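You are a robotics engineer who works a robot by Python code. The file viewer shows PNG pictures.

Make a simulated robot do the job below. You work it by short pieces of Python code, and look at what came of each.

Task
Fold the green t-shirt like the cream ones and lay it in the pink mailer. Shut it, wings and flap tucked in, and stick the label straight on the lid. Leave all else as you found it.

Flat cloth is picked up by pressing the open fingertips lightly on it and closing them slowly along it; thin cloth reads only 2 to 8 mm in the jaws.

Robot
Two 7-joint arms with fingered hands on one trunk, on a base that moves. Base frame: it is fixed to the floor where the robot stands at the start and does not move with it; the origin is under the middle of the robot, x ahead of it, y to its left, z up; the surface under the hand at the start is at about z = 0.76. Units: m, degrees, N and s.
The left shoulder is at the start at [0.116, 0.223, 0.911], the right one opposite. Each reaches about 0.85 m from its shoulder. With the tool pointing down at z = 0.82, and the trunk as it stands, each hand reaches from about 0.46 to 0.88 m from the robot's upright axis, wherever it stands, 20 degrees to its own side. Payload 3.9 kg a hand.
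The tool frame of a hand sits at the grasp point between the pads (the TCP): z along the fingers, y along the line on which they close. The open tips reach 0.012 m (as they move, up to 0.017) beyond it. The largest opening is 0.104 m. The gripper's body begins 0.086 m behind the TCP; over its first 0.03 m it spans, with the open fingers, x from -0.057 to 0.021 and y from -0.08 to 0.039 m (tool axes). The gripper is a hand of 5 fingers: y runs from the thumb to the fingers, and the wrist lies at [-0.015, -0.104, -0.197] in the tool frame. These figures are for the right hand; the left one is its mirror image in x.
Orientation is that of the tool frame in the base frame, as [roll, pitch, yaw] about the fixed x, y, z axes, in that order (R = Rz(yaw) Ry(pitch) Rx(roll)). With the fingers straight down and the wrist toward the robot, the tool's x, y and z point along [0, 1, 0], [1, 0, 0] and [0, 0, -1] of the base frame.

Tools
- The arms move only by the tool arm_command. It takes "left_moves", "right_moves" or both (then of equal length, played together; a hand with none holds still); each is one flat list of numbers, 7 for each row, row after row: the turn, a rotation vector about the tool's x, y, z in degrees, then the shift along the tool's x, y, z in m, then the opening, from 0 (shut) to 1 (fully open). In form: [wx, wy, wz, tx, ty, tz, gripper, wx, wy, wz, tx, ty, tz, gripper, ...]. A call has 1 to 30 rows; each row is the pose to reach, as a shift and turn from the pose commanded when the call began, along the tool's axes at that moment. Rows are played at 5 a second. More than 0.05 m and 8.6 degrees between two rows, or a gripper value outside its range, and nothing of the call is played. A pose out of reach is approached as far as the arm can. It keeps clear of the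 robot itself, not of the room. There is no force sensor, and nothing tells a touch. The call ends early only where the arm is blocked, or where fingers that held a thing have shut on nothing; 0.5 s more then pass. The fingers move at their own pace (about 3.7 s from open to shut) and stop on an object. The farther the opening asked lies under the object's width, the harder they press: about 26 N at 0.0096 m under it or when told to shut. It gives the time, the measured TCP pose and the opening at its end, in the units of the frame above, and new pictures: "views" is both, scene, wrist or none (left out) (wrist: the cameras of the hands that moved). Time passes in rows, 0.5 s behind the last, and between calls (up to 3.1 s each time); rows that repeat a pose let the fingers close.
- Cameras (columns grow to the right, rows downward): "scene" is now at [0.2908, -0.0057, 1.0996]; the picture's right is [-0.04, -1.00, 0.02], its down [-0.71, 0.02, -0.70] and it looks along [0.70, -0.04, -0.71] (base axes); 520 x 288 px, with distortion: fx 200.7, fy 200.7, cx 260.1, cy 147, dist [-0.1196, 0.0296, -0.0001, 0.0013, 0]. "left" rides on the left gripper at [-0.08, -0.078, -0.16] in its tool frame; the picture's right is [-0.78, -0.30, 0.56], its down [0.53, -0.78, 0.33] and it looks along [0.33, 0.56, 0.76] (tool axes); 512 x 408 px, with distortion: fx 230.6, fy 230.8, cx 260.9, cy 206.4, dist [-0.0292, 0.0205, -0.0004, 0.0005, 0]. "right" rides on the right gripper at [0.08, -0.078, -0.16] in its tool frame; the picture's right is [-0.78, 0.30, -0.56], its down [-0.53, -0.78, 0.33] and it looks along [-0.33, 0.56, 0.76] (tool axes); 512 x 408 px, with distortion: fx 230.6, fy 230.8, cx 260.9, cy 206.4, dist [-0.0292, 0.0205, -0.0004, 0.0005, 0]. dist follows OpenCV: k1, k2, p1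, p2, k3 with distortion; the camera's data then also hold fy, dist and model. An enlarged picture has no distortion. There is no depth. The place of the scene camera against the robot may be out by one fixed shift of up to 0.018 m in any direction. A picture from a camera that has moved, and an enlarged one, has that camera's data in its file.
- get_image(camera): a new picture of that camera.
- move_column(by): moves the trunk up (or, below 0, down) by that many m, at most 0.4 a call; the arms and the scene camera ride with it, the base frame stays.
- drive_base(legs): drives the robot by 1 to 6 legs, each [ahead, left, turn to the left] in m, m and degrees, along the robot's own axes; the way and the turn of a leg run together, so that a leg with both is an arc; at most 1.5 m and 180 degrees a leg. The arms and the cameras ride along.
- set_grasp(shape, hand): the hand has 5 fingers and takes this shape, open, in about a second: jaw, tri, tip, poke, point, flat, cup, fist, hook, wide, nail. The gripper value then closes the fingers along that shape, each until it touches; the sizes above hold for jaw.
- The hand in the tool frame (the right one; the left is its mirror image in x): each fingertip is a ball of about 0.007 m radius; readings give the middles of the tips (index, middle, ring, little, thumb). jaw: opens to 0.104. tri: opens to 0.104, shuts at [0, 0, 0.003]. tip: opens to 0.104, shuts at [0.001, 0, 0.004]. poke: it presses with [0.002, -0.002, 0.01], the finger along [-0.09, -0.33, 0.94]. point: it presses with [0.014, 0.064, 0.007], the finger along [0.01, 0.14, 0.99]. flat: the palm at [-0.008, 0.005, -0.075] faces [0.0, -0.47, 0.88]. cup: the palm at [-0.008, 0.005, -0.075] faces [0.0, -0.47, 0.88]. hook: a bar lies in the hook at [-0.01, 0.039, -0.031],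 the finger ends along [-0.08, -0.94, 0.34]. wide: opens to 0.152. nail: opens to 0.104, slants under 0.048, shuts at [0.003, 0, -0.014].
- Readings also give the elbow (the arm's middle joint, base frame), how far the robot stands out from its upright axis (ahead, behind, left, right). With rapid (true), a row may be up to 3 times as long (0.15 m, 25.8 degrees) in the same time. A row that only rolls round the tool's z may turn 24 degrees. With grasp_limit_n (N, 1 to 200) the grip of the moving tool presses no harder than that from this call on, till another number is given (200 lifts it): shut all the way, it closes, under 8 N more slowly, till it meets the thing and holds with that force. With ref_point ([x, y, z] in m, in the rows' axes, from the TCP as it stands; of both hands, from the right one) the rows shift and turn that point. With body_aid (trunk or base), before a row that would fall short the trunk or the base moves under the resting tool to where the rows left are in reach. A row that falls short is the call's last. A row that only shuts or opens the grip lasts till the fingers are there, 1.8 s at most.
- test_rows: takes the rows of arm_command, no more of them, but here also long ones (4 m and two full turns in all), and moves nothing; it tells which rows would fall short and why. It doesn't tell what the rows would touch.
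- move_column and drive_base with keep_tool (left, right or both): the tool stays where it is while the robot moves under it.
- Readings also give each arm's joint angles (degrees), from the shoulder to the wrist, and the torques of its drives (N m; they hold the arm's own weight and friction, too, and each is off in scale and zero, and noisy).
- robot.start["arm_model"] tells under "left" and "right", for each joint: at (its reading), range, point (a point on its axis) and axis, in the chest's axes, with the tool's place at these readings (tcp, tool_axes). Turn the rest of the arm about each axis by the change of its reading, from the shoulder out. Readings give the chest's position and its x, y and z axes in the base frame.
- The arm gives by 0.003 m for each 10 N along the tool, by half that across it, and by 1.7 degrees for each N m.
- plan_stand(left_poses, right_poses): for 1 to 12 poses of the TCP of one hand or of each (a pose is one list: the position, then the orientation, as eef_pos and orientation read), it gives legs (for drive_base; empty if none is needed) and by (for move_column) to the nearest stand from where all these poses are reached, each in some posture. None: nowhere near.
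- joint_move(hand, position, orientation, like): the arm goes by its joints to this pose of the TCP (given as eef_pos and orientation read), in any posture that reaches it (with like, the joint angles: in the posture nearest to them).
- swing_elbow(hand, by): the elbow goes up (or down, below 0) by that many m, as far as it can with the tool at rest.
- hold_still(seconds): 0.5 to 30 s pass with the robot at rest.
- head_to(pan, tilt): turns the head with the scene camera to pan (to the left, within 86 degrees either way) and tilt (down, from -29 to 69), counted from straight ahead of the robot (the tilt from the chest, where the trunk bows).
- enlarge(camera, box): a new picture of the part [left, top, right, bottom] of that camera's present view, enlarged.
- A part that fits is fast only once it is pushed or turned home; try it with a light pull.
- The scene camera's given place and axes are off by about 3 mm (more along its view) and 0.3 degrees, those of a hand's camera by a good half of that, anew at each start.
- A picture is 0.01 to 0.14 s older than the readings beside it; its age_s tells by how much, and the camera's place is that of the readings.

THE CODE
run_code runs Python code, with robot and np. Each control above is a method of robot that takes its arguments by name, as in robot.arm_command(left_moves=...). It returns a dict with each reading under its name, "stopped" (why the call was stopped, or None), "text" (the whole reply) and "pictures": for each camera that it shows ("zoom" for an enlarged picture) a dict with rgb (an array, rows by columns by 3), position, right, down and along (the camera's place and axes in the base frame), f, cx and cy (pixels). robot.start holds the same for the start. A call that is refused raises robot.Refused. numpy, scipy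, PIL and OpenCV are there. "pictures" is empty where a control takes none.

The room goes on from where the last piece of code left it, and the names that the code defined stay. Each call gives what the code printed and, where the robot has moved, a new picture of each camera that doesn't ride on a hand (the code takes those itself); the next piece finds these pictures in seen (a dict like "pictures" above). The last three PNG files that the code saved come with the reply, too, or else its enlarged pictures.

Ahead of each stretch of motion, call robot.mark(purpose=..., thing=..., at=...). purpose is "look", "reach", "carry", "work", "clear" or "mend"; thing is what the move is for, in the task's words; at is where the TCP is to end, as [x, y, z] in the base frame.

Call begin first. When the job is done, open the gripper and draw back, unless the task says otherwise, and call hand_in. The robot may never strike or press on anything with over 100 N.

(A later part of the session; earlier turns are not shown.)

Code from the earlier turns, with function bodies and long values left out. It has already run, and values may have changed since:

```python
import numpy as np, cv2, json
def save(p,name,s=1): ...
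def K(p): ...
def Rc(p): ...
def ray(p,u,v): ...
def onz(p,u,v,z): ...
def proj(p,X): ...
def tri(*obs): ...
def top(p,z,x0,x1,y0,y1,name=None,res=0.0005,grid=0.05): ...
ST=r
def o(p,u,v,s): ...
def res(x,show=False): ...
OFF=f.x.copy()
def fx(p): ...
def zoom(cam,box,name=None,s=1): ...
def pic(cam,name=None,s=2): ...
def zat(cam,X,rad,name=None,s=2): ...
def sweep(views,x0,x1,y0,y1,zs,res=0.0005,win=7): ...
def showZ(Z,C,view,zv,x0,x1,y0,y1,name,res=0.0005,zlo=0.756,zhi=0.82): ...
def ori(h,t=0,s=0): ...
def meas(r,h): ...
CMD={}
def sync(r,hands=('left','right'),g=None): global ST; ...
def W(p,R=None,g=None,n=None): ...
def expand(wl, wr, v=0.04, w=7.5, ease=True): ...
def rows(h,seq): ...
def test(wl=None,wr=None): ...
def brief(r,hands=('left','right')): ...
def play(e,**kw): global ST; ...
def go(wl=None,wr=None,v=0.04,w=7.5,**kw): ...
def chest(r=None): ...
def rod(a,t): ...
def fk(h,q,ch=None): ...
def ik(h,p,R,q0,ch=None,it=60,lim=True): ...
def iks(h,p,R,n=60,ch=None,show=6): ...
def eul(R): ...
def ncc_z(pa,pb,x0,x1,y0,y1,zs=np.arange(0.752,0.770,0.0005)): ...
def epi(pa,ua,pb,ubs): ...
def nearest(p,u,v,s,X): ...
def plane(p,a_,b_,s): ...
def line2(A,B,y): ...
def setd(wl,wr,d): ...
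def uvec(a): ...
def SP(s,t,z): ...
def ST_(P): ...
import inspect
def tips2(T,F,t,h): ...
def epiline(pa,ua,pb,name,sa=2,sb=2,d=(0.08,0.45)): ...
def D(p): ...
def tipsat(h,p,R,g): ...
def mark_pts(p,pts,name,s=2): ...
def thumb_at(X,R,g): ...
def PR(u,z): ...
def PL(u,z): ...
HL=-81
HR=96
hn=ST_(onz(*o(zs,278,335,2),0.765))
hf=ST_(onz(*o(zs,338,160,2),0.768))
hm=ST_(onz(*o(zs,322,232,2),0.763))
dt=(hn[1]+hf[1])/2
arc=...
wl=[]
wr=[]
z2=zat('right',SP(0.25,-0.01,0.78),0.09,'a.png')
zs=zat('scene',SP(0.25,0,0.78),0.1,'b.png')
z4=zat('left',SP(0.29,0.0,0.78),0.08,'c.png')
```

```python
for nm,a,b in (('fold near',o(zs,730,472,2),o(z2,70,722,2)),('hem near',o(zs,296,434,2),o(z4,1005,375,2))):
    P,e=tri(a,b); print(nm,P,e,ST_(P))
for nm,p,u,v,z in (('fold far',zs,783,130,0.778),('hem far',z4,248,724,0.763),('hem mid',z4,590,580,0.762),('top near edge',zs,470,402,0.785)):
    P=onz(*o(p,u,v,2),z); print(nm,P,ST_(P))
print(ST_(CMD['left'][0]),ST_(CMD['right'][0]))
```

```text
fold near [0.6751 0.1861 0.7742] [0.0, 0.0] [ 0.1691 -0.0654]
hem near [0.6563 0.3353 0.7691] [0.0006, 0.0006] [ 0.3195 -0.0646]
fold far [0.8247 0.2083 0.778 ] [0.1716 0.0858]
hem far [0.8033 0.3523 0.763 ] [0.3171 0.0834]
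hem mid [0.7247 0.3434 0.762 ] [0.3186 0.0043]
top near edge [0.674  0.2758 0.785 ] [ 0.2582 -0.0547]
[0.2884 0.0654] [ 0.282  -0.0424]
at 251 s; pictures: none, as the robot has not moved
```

```python
wr=[W(SP(0.292,-0.048,0.799),ori(HR,-16),0,1),W(SP(0.296,-0.051,0.789),ori(HR,-16),0,1),W(SP(0.306,-0.051,0.789),ori(HR,-7),0.2,3),W(SP(0.329,-0.051,0.790),ori(HR,4),0.38,3),W(SP(0.357,-0.051,0.792),ori(HR,10),0.42,2),W(SP(0.362,-0.051,0.83),ori(HR,8),0.42,2),W(SP(0.335,-0.051,0.85),ori(HR,4),0.45,2)]
wl=[W(SP(0.298,0.065,0.80),ori(HL,22,3),0,1),W(SP(0.302,0.065,0.79),ori(HL,22,3),0,1),W(SP(0.312,0.065,0.79),ori(HL,14,3),0.2,3),W(SP(0.335,0.065,0.791),ori(HL,4,3),0.38,3),W(SP(0.361,0.065,0.796),ori(HL,-3,3),0.42,2),W(SP(0.372,0.067,0.833),ori(HL,0,3),0.42,2),W(SP(0.385,0.072,0.855),ori(HL,4,5),0.45,2)]
r=go(wl[:2],wr[:2])
robot.mark(purpose='clear',thing='green t-shirt',at=list(wr[-1][0]))
r=go(wl[2:],wr[2:])
z2=zat('right',SP(0.27,0,0.78),0.10,'a.png'); zs=zat('scene',SP(0.25,0,0.78),0.1,'b.png'); z4=zat('left',SP(0.29,0.0,0.78),0.09,'c.png')
```

```text
left pos [0.7854 0.334  0.789 ] err mm [-1.6 -0.9 -1. ] ang err 0.2 w 0.0018 q [70.3, 27.0, -51.5, 43.5, 114.4, -83.6, -91.3] elbow [0.462, 0.458, 0.955] tq [16.32, 1.8, 5.49, 3.44, 0.66, 0.5, -0.05]
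right pos [0.6738 0.3126 0.789 ] err mm [ 1.  -1.2  0. ] ang err 0.4 w 0.0 q [90.5, -8.4, -93.4, 59.5, 90.6, -63.9, -15.5] elbow [0.63, -0.029, 1.04] tq [16.72, -2.11, 6.42, 0.78, 0.63, 0.37, 0.13]
t 251.8 stopped None chest [0.2478, 0.0378, 1.0849]
left pos [0.7814 0.4177 0.8534] err mm [-1.7 -0.4 -1.6] ang err 0.3 w 0.0465 q [82.1, 33.0, -58.3, 47.1, 105.0, -89.0, -85.5] elbow [0.46, 0.487, 1.015] tq [16.56, 1.96, 5.97, 3.45, 0.73, 0.29, 0.12]
right pos [0.6678 0.3518 0.8496] err mm [ 0.1 -0.7 -0.4] ang err 0.2 w 0.0449 q [89.2, -1.7, -85.2, 69.6, 89.9, -51.8, -14.6] elbow [0.644, -0.065, 1.035] tq [17.76, -0.81, 7.12, 0.85, 0.15, 0.95, 0.11]
t 255.5 stopped None chest [0.2479, 0.0382, 1.0848]
at 256 s; pictures: scene, a.png, b.png, c.png
```

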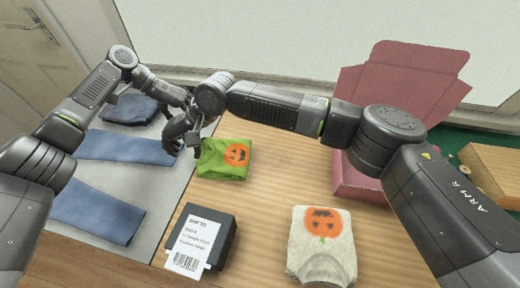

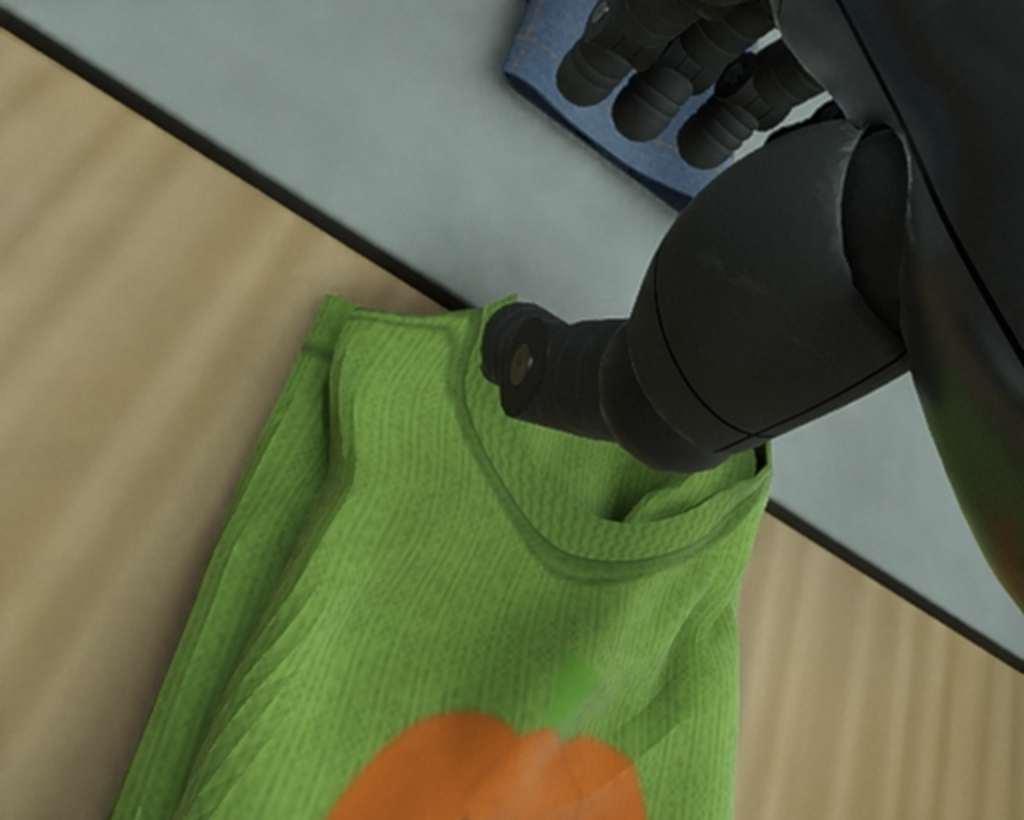

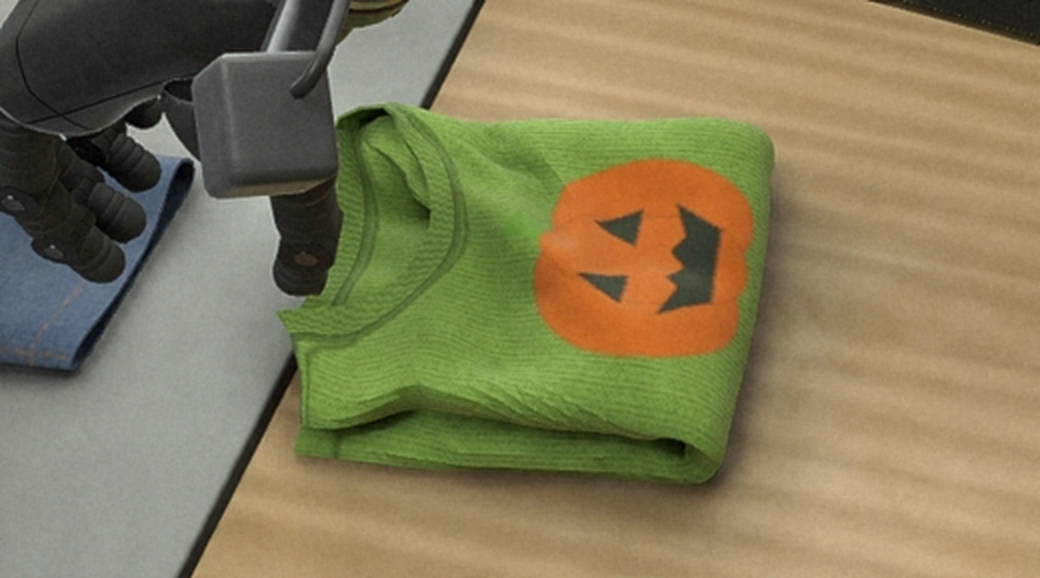

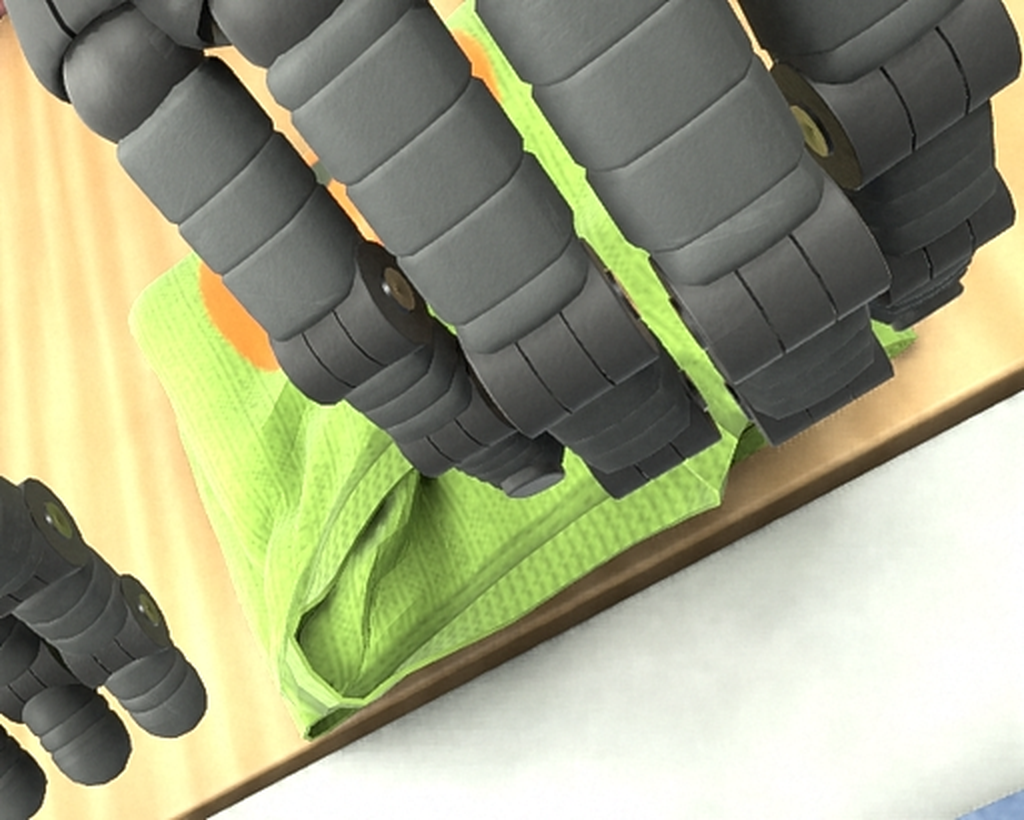

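```python
for nm,a,b in (('fold near',o(zs,716,474,2),None),('hem near',o(zs,294,452,2),o(z2,329,294,2)),('sh near',o(zs,303,425,2),o(z2,352,310,2)),('neck near',o(zs,277,311,2),o(z4,720,504,2)),('neck far',o(zs,338,122,2),o(z4,335,708,2)),('fold far',o(zs,770,135,2),o(z4,131,315,2)),('collar far top',o(zs,385,105,2),o(z4,283,665,2))):
    if b is None: P,e=onz(*a,0.774),0
    else: P,e=tri(a,b)
    print(nm,P,e,ST_(P))
P=onz(*o(z4,308,740,2),0.763); print('hem far',P,ST_(P))
zl=zat('left',SP(0.315,0.055,0.775),0.04,'a.png')
zs2=zat('scene',SP(0.30,-0.03,0.775),0.045,'b.png')
top(zs,0.78,0.62,0.88,0.14,0.42,'c.png',res=0.0003)
```

```text
fold near [0.6735 0.1907 0.774 ] 0 [ 0.1739 -0.0663]
hem near [0.6523 0.3348 0.7651] [0.0002, 0.0002] [ 0.3194 -0.0685]
sh near [0.657  0.3307 0.7766] [0.0001, 0.0001] [ 0.3148 -0.0645]
neck near [0.6958 0.3594 0.7794] [0.001, 0.001] [ 0.3382 -0.0223]
neck far [0.7773 0.3696 0.7917] [0.0008, 0.0008] [0.3376 0.0598]
fold far [0.815 0.211 0.785] [0.0001, 0.0001] [0.1755 0.0765]
collar far top [0.7869 0.3546 0.7939] [0.0001, 0.0001] [0.3215 0.0674]
hem far [0.8016 0.3568 0.763 ] [0.3218 0.0824]
at 256 s; pictures: a.png, b.png, c.png
```

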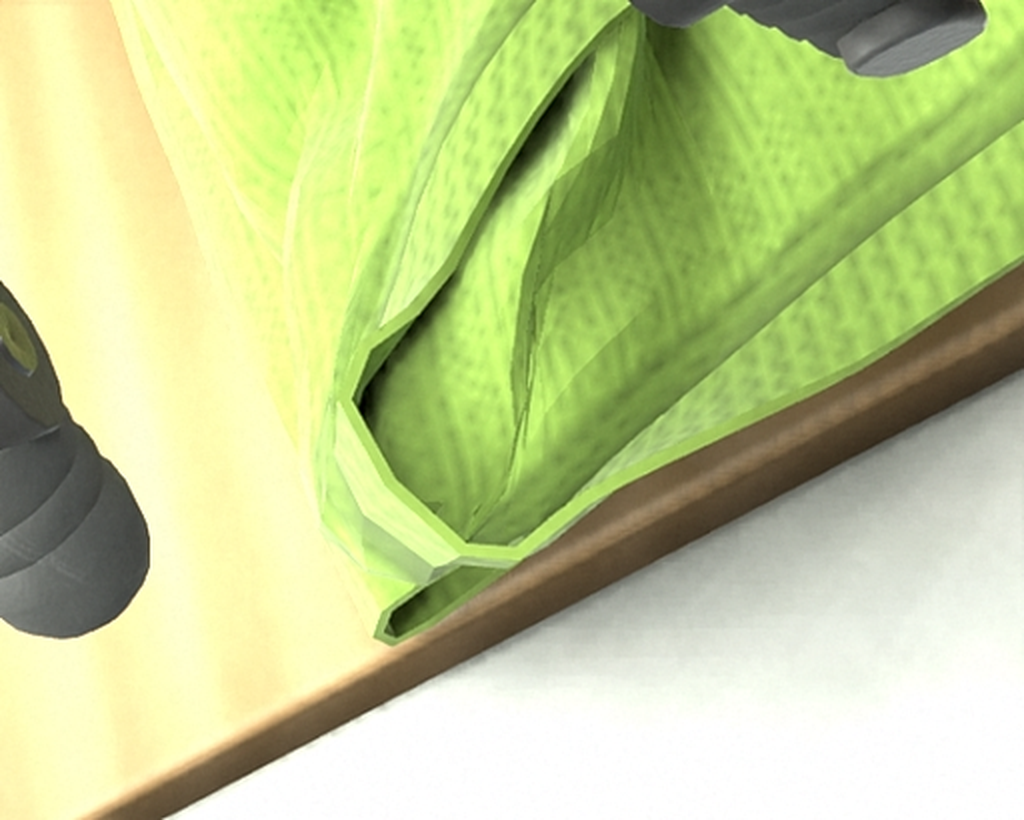

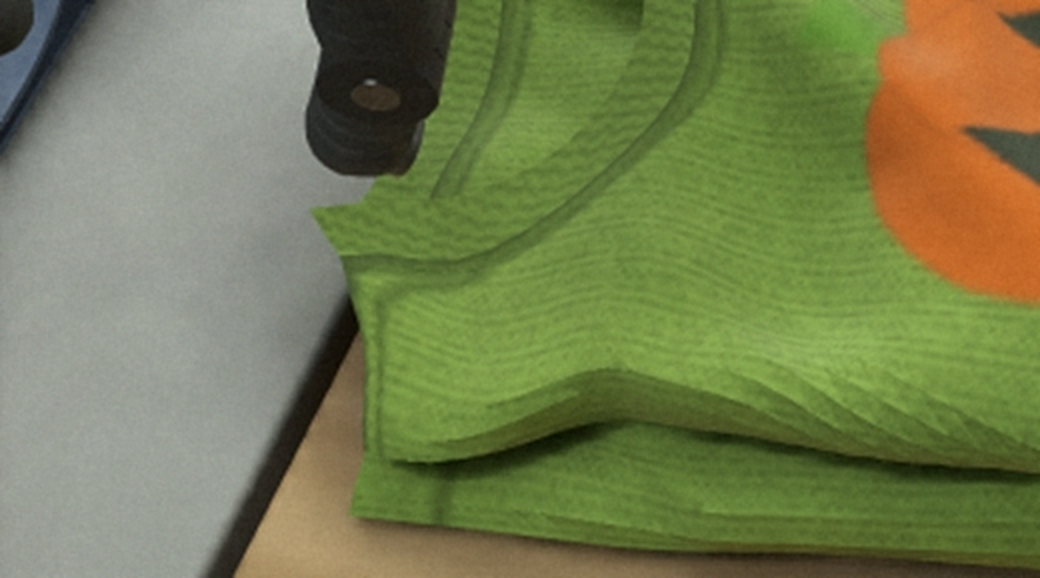

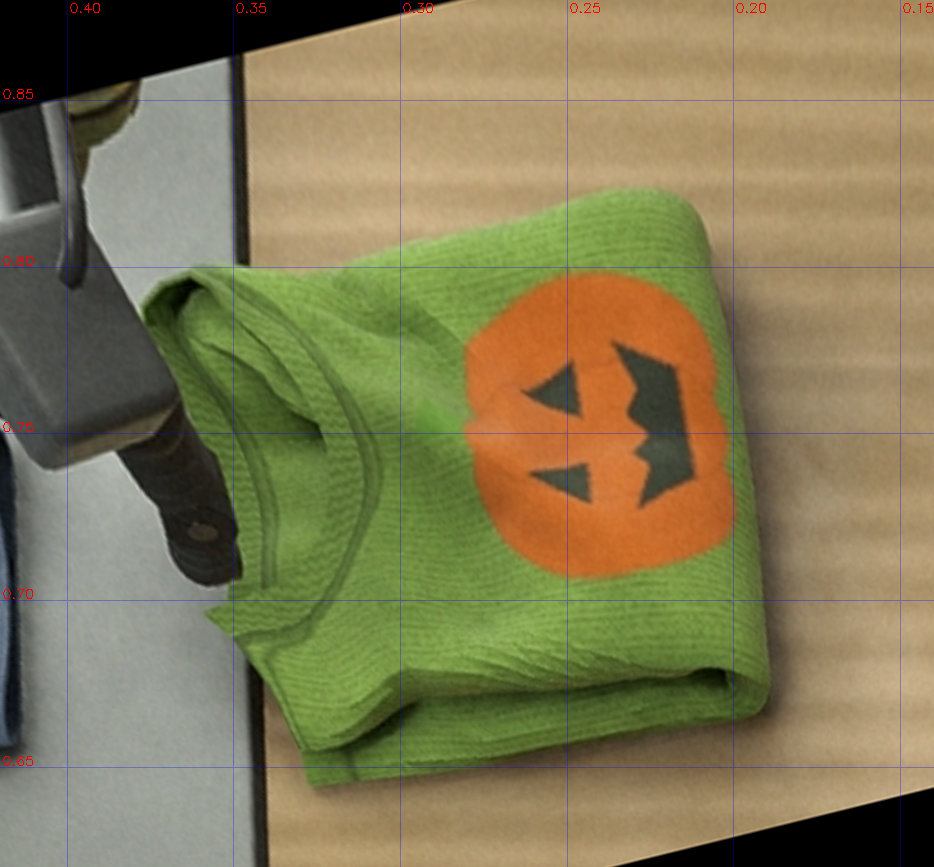

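```python
def tips3(T,F,t,h,sg,side=0):
    # T thumb, F fingers as (s,z); sg=+1 if heading runs with s
    T=np.array(T,float);F=np.array(F,float);d=F-T;L=np.linalg.norm(d); a=np.degrees(np.arctan2(d[1],sg*d[0]))+np.degrees(np.arcsin(0.002/L)); m=(T+F)/2
    m=m-0.003*np.array([sg*np.sin(np.radians(a)),-np.cos(np.radians(a))])
    return SP(m[0],t,m[1]),ori(h,a,side),max(0,(L-0.014)/0.104),a
GR=[tips3((0.278,0.778),(0.346,0.7678),-0.052,96,1),tips3((0.282,0.776),(0.320,0.7675),-0.052,96,1),tips3((0.289,0.7745),(0.305,0.768),-0.052,96,1)]
GL=[tips3((0.352,0.7678),(0.278,0.781),0.061,-81,-1,4),tips3((0.321,0.7675),(0.282,0.779),0.061,-81,-1,4),tips3((0.305,0.768),(0.290,0.7745),0.061,-81,-1,4)]
for g in GR+GL: print(g[0],round(g[2],2),round(g[3],1))
wr=[W(GR[0][0]+[0,0.002,0.03],GR[0][1],GR[0][2],2),W(*GR[0][:3],3),W(*GR[1][:3],6),W(*GR[2][:3],4),W(None,None,0,3)]
wl=[W(GL[0][0]+[0,0.004,0.035],GL[0][1],GL[0][2],2),W(*GL[0][:3],3),W(*GL[1][:3],6),W(*GL[2][:3],4),W(None,None,0,3)]
test(wl,wr)
```

```text
[0.6697 0.3299 0.7759] 0.53 -6.9
[0.6711 0.3191 0.7747] 0.24 -9.7
[0.6716 0.3155 0.7741] 0.03 -15.5
[0.7813 0.3479 0.7773] 0.59 11.6
[0.783  0.3349 0.7761] 0.26 19.2
[0.7834 0.3314 0.7738] 0.02 30.5
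every row is in reach
left fingertips at the last pose, as now bent (base frame): [[0.78, 0.302, 0.784], [0.797, 0.305, 0.785], [0.813, 0.31, 0.79], [0.825, 0.316, 0.802], [0.778, 0.356, 0.754]]
right fingertips at the last pose, as now bent (base frame): [[0.663, 0.342, 0.762], [0.68, 0.344, 0.762], [0.697, 0.347, 0.766], [0.711, 0.353, 0.777], [0.676, 0.284, 0.779]]
at 256 s; pictures: scene
```

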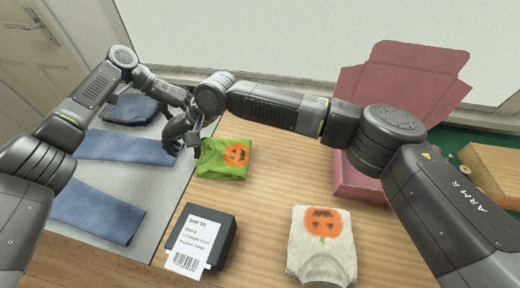

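```python
GL[2]=tips3((0.305,0.768),(0.2895,0.773),0.061,-81,-1,4)
robot.mark(purpose='reach',thing='folded green t-shirt',at=list(GR[0][0]))
wr=[W(GR[0][0]+[0,0.002,0.03],GR[0][1],GR[0][2],2),W(*GR[0][:3],3),W(*GR[1][:3],7),W(*GR[2][:3],5),W(None,None,0,2)]
wl=[W(GL[0][0]+[0,0.004,0.035],GL[0][1],GL[0][2],2),W(*GL[0][:3],3),W(*GL[1][:3],7),W(*GL[2][:3],5),W(None,None,0,2)]
r=go(wl,wr)
robot.mark(purpose='carry',thing='folded green t-shirt',at=[0.735,-0.125,0.79])
r=go([W(GL[2][0]+[0,-0.004,0.045],ori(-81,22,4),0,3)],[W(GR[2][0]+[0,-0.004,0.045],ori(96,-14),0,3)])
z2=zat('right',SP(0.29,-0.03,0.80),0.08,'a.png'); zs=zat('scene',SP(0.27,0,0.80),0.09,'b.png'); z4=zat('left',SP(0.30,0.02,0.80),0.07,'c.png')
```

```text
left pos [0.7809 0.33   0.7744] err mm [-2.6 -0.9  1.2] ang err 0.3 w 0.006 q [67.5, 27.0, -50.4, 43.0, 117.0, -82.5, -94.7] elbow [0.455, 0.457, 0.943] tq [14.19, 2.0, 4.15, 3.47, 0.24, 0.39, -0.04]
right pos [0.6715 0.3153 0.7749] err mm [-0.1 -0.2  0.8] ang err 0.4 w 0.0085 q [88.5, -8.8, -93.5, 58.6, 89.2, -62.6, -16.0] elbow [0.628, -0.028, 1.03] tq [16.96, -0.28, 5.11, 0.23, -0.05, 0.22, 0.08]
t 260.2 stopped None chest [0.2466, 0.0378, 1.0852]
left pos [0.7811 0.3255 0.8168] err mm [-2.4 -1.4 -1.4] ang err 0.3 w 0.0039 q [70.9, 30.5, -53.1, 52.1, 116.4, -80.9, -86.0] elbow [0.452, 0.473, 0.961] tq [15.88, 1.64, 6.33, 3.63, 0.94, 0.17, 0.05]
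right pos [0.6726 0.3106 0.8185] err mm [ 1.  -0.9 -0.6] ang err 0.3 w 0.0071 q [93.0, -6.2, -91.6, 63.2, 91.9, -64.8, -14.0] elbow [0.637, -0.04, 1.054] tq [18.66, -0.78, 6.72, -0.09, 0.23, 0.5, 0.12]
t 261.4 stopped None chest [0.2479, 0.0381, 1.0844]
at 262 s; pictures: scene, a.png, b.png, c.png
```

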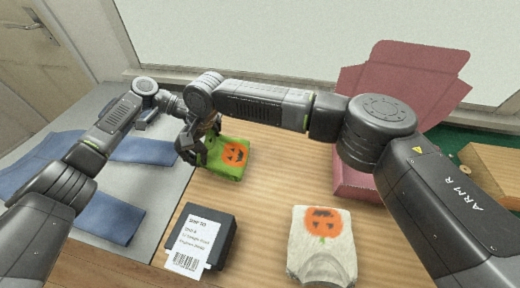

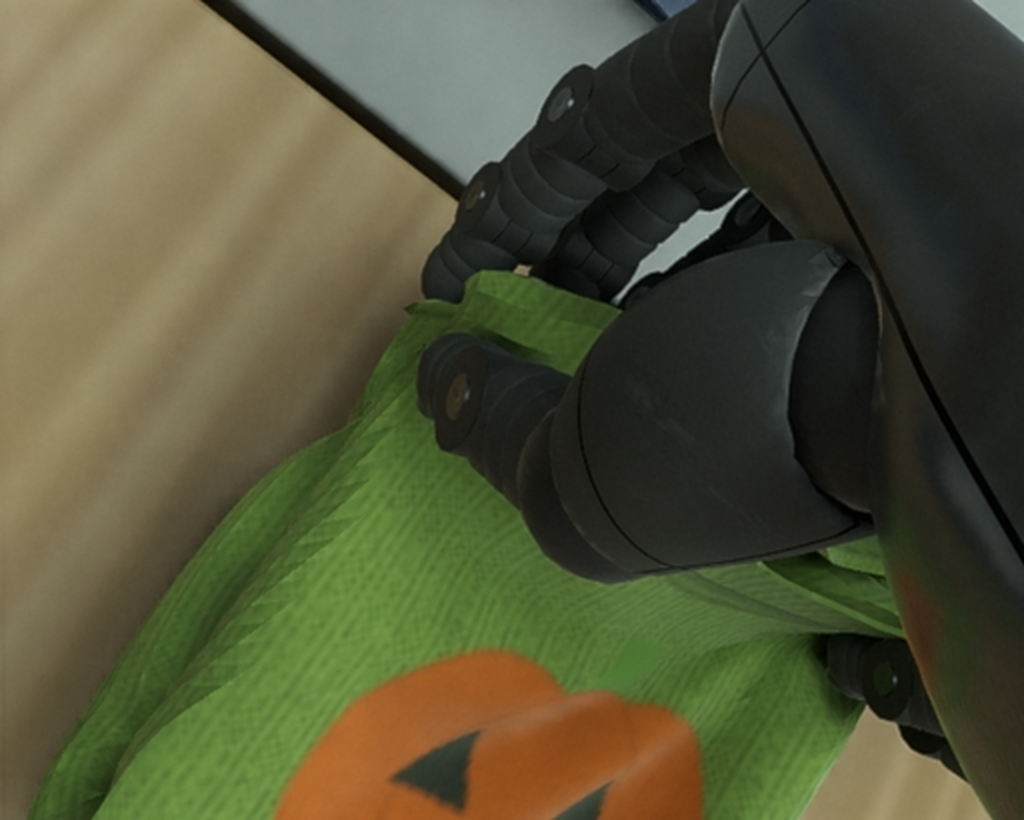

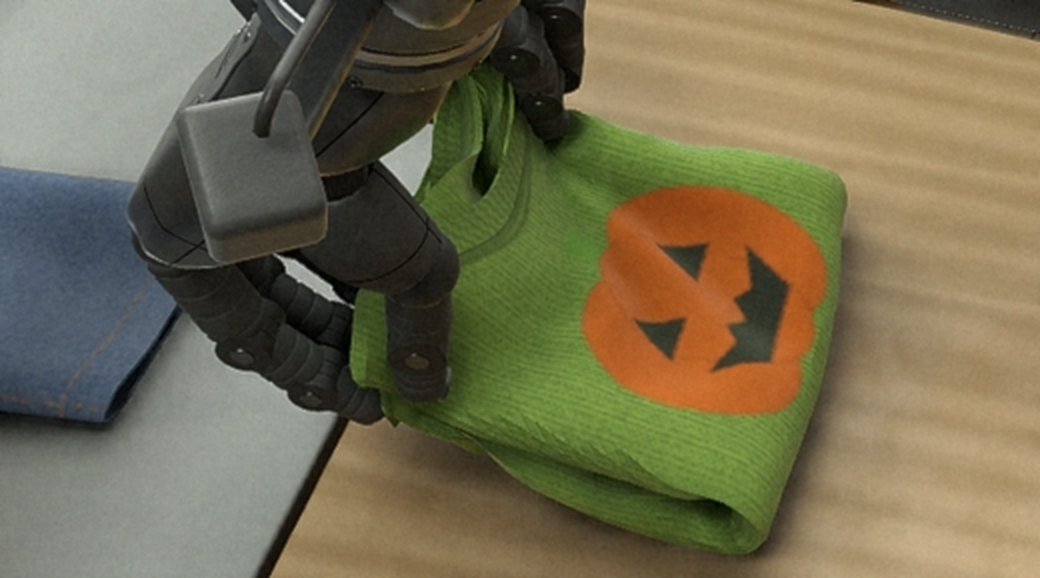

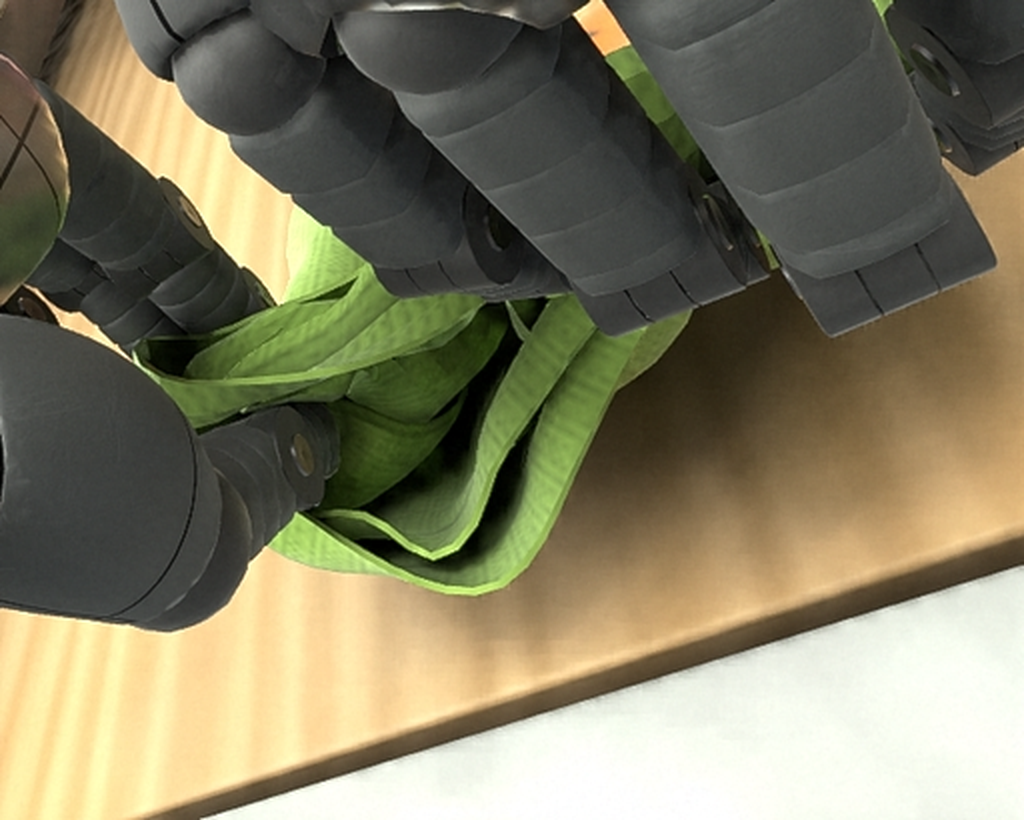

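```python
zl=zat('left',CMD['left'][0]+[0,0.005,-0.008],0.03,'a.png'); zs2=zat('scene',CMD['right'][0]+[-0.005,-0.02,-0.01],0.04,'b.png')
for z in (0.765,0.78,0.79,0.80): print(z,ST_(onz(*o(z4,480,593,2),z)),ST_(onz(*o(z4,272,548,2),z)),ST_(onz(*o(z4,300,515,2),z)))
print(ST_(CMD['left'][0]),CMD['left'][0]); print(ST['left_fingertips'],ST['right_fingertips'])
```

```text
0.765 [0.3054 0.0522] [0.2679 0.106 ] [0.2631 0.0964]
0.78 [0.316  0.0442] [0.2819 0.093 ] [0.2776 0.0843]
0.79 [0.3231 0.0389] [0.2913 0.0844] [0.2872 0.0763]
0.8 [0.3302 0.0335] [0.3006 0.0758] [0.2969 0.0683]
[0.2945 0.0605] [0.7835 0.3269 0.8182]
[[-0.0008, 0.0133, 0.0042], [0.0109, 0.0098, 0.0033], [0.0278, 0.0038, -0.0004], [0.042, 0.006, -0.0116], [-0.0024, -0.0017, 0.0009]] [[0.0059, 0.0126, 0.0042], [-0.0126, 0.012, 0.0043], [-0.0278, 0.0077, 0.0012], [-0.0436, 0.0079, -0.012], [0.0009, -0.0046, 0.0008]]
at 262 s; pictures: a.png, b.png
```

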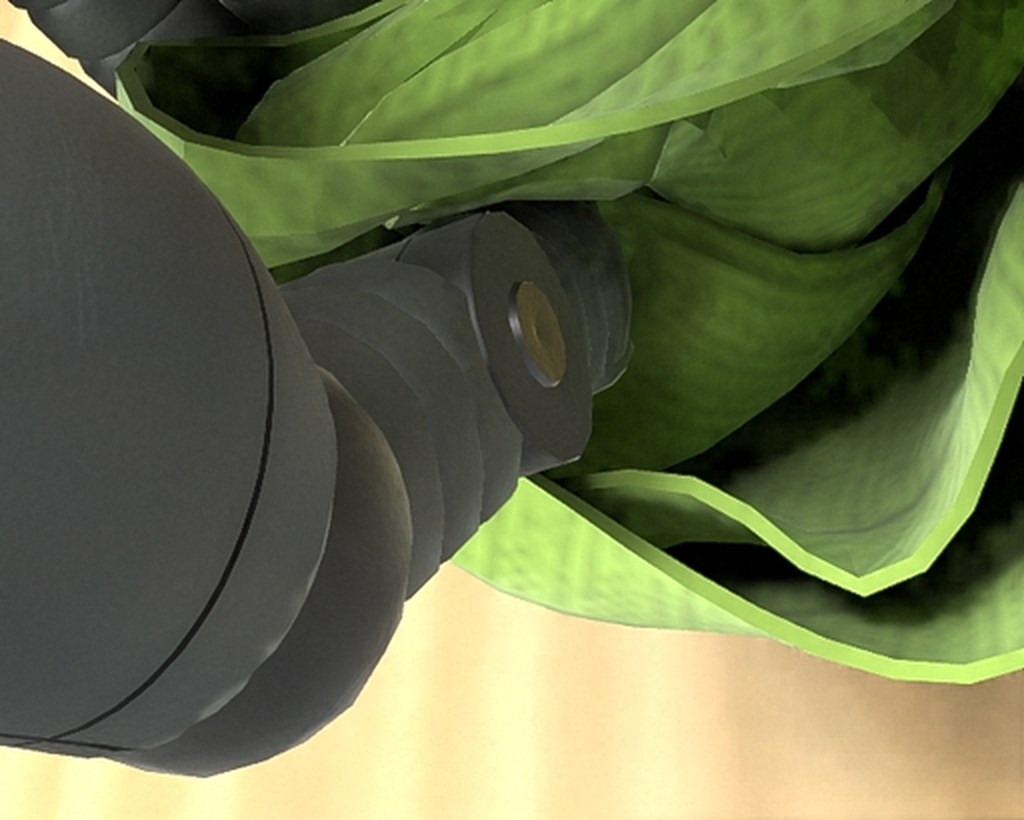

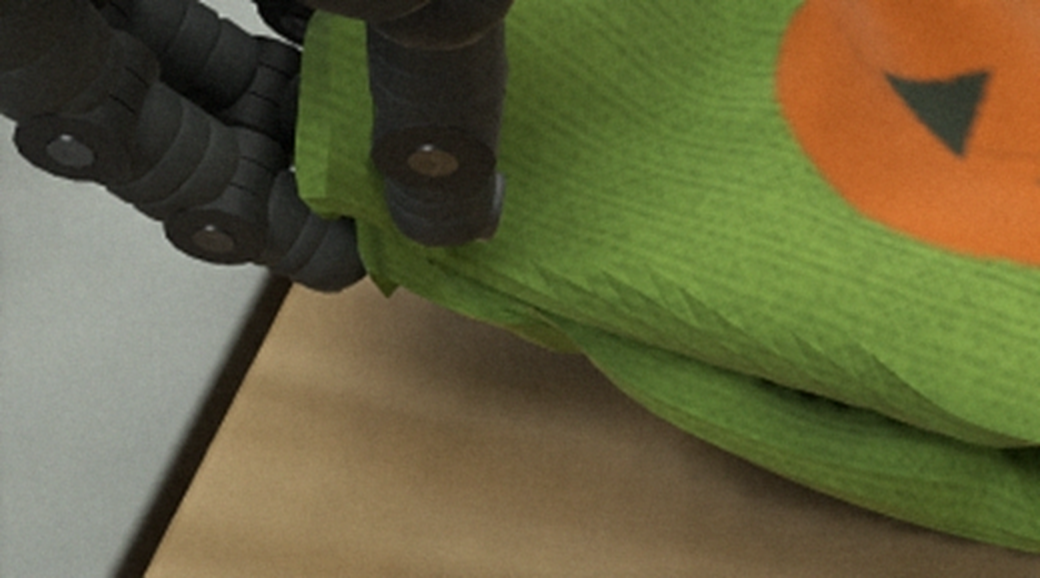

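```python
r=go([W(SP(0.272,0.062,0.875),ori(-81,20,4),0,3)],[W(SP(0.271,-0.052,0.875),ori(96,-12),0,3)])
z2=zat('right',SP(0.25,-0.02,0.84),0.09,'a.png'); zs=zat('scene',SP(0.24,0,0.83),0.09,'b.png'); z4=zat('left',SP(0.275,0.02,0.85),0.07,'c.png')
```

```text
left pos [0.7858 0.3037 0.8738] err mm [-2.2 -1.1 -1.2] ang err 0.5 w 0.0037 q [75.3, 30.6, -52.6, 58.7, 114.2, -81.0, -76.4] elbow [0.459, 0.476, 0.981] tq [16.44, 1.3, 6.62, 3.25, 0.91, 0.33, 0.04]
right pos [0.6758 0.2883 0.875 ] err mm [ 0.7 -0.6  0. ] ang err 0.3 w 0.0071 q [97.0, 0.0, -87.1, 71.6, 93.3, -67.7, -11.7] elbow [0.651, -0.073, 1.078] tq [18.12, 0.12, 7.13, -0.27, 0.22, 0.53, 0.11]
t 262.9 stopped None chest [0.2481, 0.0376, 1.0844]
at 263 s; pictures: scene, a.png, b.png, c.png
```

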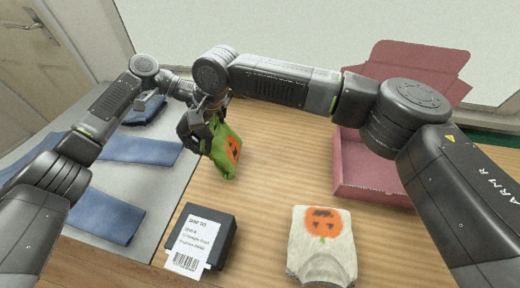

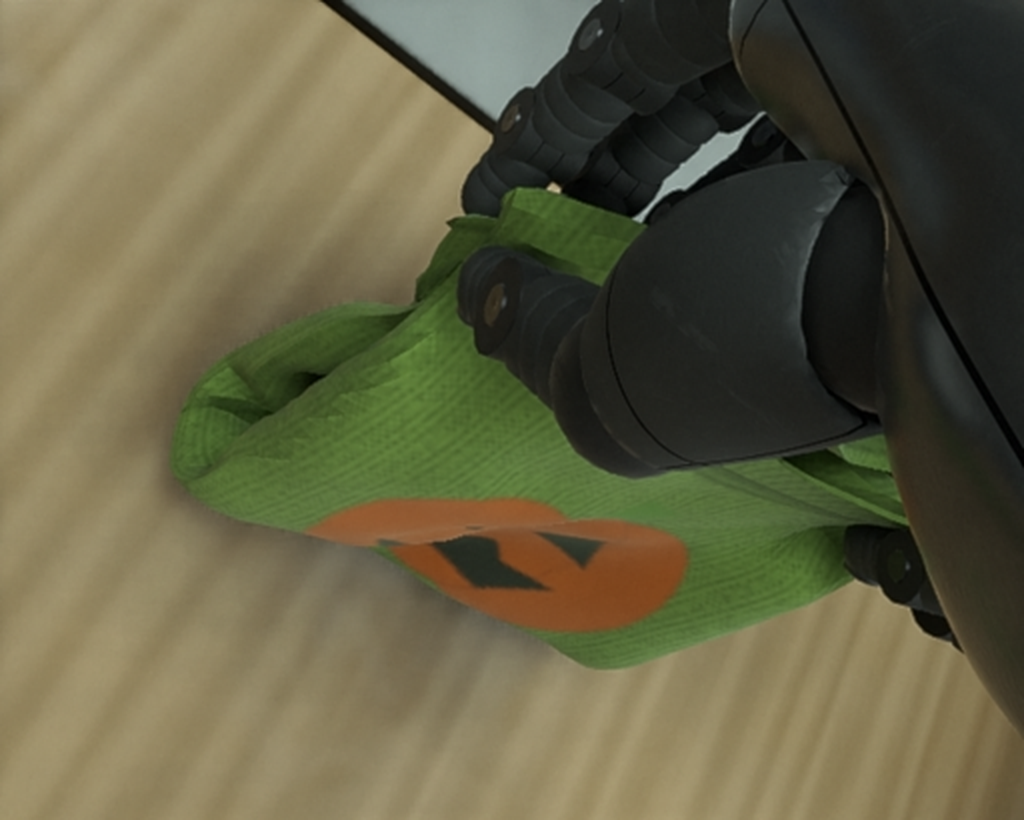

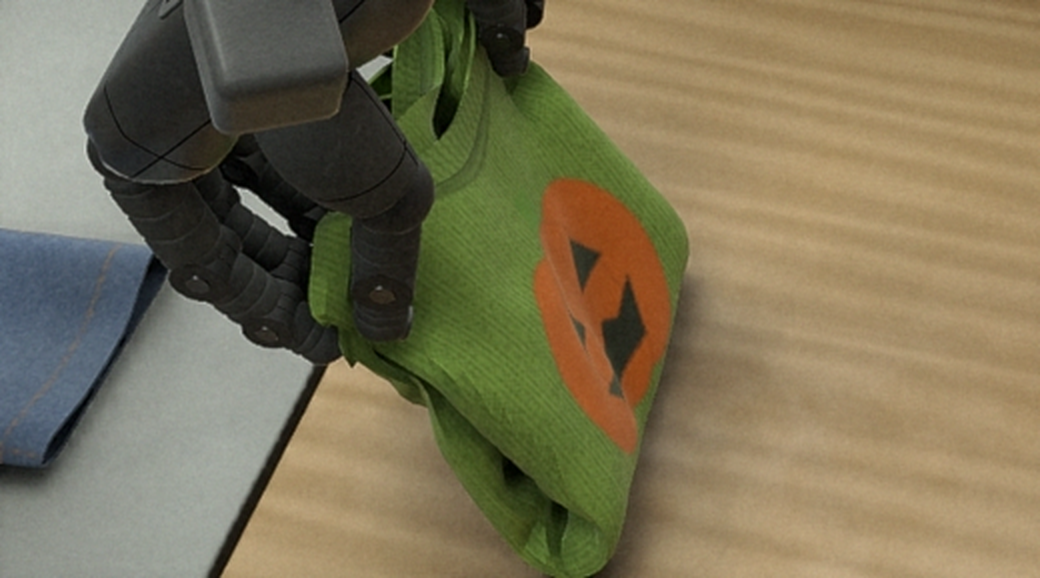

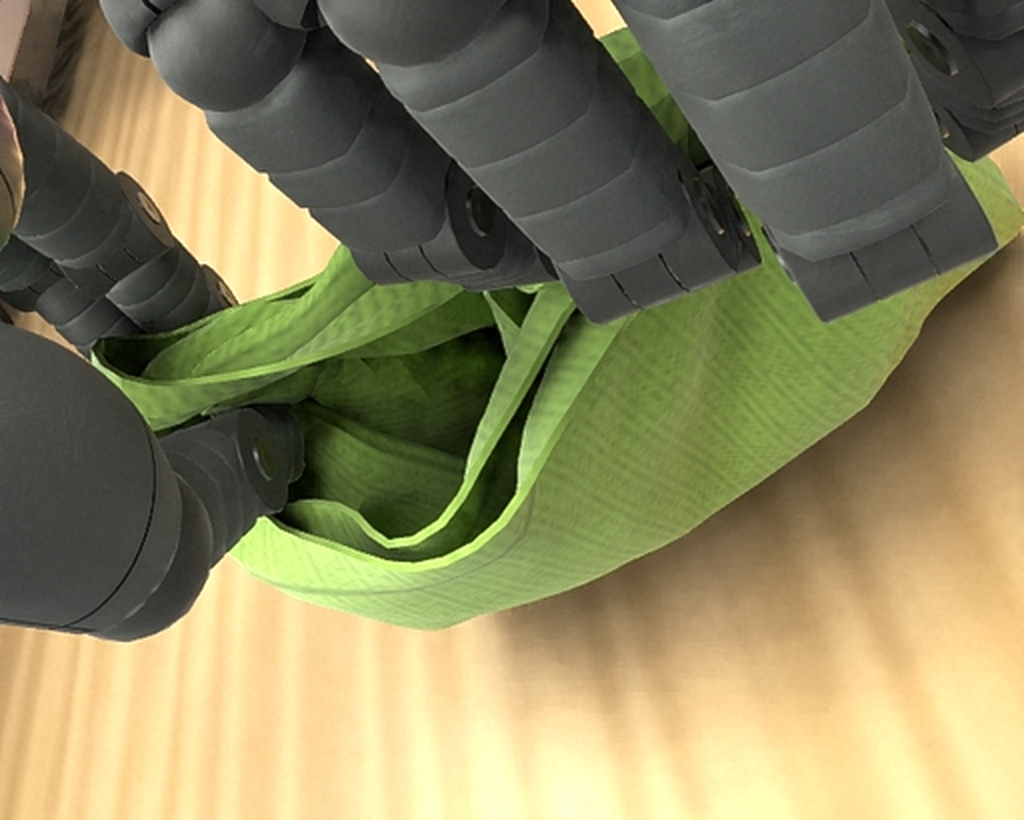

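```python
def pair(c,ang,tl,tr,sl=4,d=0.114):
    c=np.array(c,float); e=uvec(ang)*d/2
    return W(c+e,ori(ang-88.5,tl,sl),0),W(c-e,ori(ang+88.5,tr),0)
def pairs(lst):
    wl=[];wr=[]
    for a in lst:
        l,r_=pair(*a[:5]); n=a[5] if len(a)>5 else None; wl.append(l[:3]+(n,)); wr.append(r_[:3]+(n,))
    return wl,wr
wl,wr=pairs([((0.722,0.28,0.935),10,18,-12,5,2),((0.705,0.285,0.99),14,18,-12,6,2),((0.70,0.285,1.005),15,18,-12,6,1)])
test(wl,wr)
r=go(wl,wr)
r=robot.drive_base(legs=[[-0.02,-0.123,-22]]); sync(r); print(r['text'])
s0=pic('scene','a.png',2)
```

```text
every row is in reach
left fingertips at the last pose, as now bent (base frame): [[0.757, 0.284, 1.003], [0.767, 0.293, 1.005], [0.779, 0.304, 1.007], [0.792, 0.31, 1.021], [0.75, 0.3, 1.003]]
right fingertips at the last pose, as now bent (base frame): [[0.636, 0.279, 0.998], [0.654, 0.283, 0.998], [0.671, 0.282, 1.003], [0.684, 0.289, 1.015], [0.645, 0.264, 1.005]]
left pos [0.7524 0.2988 1.0031] err mm [-2.7 -1.  -1.9] ang err 0.2 w 0.0035 q [83.8, 39.5, -51.1, 79.1, 112.2, -77.5, -51.2] elbow [0.434, 0.514, 1.031] tq [15.76, 0.64, 7.39, 2.04, 0.66, 0.72, 0.13]
right pos [0.6455 0.2696 1.0045] err mm [ 0.6 -0.6 -0.5] ang err 0.2 w 0.0071 q [107.8, 1.1, -78.1, 74.3, 103.0, -79.8, -14.4] elbow [0.646, -0.082, 1.144] tq [17.41, 1.18, 6.74, -0.89, 0.15, 0.6, 0.17]
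t 264.6 stopped None chest [0.2476, 0.0379, 1.085]
time_s: 266.9
left_eef_pos: [0.8005, -0.0363, 1.004]
left_orientation: [161.9, -5.9, -3.8]
left_grip_width: 0.003
left_shape: jaw
left_fingertips: [[-0.0008, 0.0133, 0.0042], [0.0112, 0.0074, 0.0043], [0.0264, 0.0034, 0.0003], [0.0424, 0.0046, -0.0118], [-0.0024, -0.0017, 0.0009]]
left_joint angles: [83.8, 39.5, -51.0, 79.3, 112.1, -77.5, -51.4]
left_joint torques: [14.87, 1.45, 7.22, 2.2, 0.6, 0.78, 0.1]
left_elbow: [0.586, 0.283, 1.031]
right_eef_pos: [0.6905, -0.0228, 1.0041]
right_orientation: [-168.1, 0.1, 171.4]
right_grip_width: 0.0069
right_shape: jaw
right_fingertips: [[0.007, 0.0125, 0.0036], [-0.0126, 0.012, 0.0043], [-0.0278, 0.0077, 0.0012], [-0.0436, 0.0079, -0.012], [-0.0006, -0.0052, 0.0021]]
right_joint angles: [107.8, 1.1, -78.2, 74.3, 103.0, -79.8, -14.4]
right_joint torques: [17.82, 1.51, 6.52, -1.19, 0.06, 0.63, 0.12]
right_elbow: [0.559, -0.349, 1.144]
trunk travel left (down, up): [-0.202, 0.19]
robot x, y, heading: [0.2259, -0.0852, -8.1]
stands out: [0.62, 0.41, 0.5, 0.28]
chest position: [0.2347, -0.088, 1.085]
chest axes: [[0.9811, -0.1422, -0.1316], [0.1432, 0.9897, -0.0018], [0.1305, -0.0171, 0.9913]]
head pan, tilt: [0.0, 42.0]
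at 267 s; pictures: scene, a.png
```

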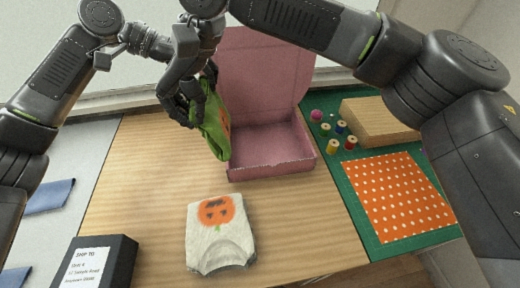

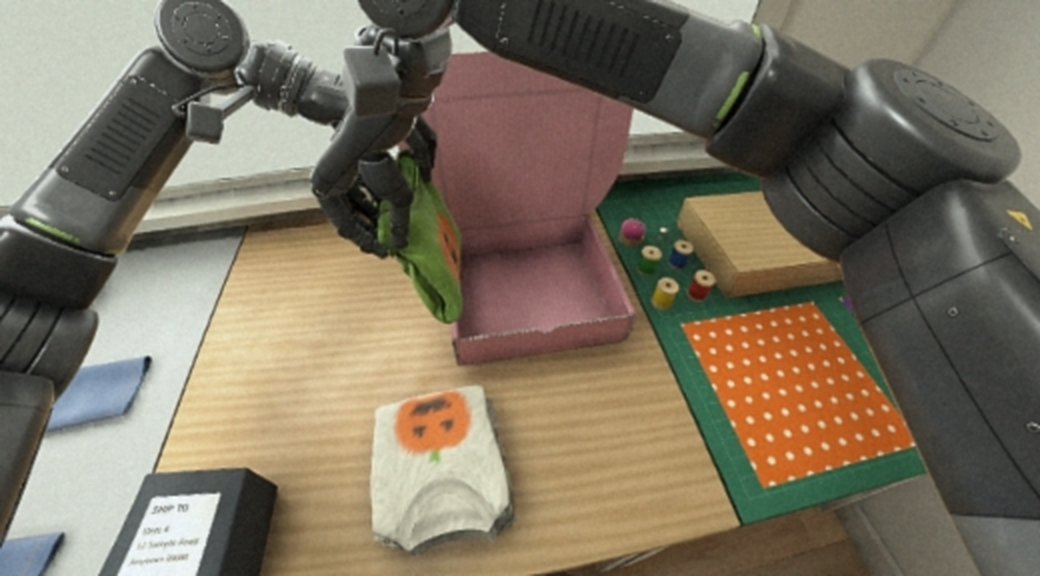

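```python
zs=zat('scene',(0.80,-0.18,0.83),0.13,'a.png',2)
zr=pic('right','b.png',2); zl=pic('left','c.png',2)
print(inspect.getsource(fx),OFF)
```

```text
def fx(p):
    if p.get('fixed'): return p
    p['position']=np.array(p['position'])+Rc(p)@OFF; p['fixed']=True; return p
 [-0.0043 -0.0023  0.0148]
at 267 s; pictures: a.png, b.png, c.png
```

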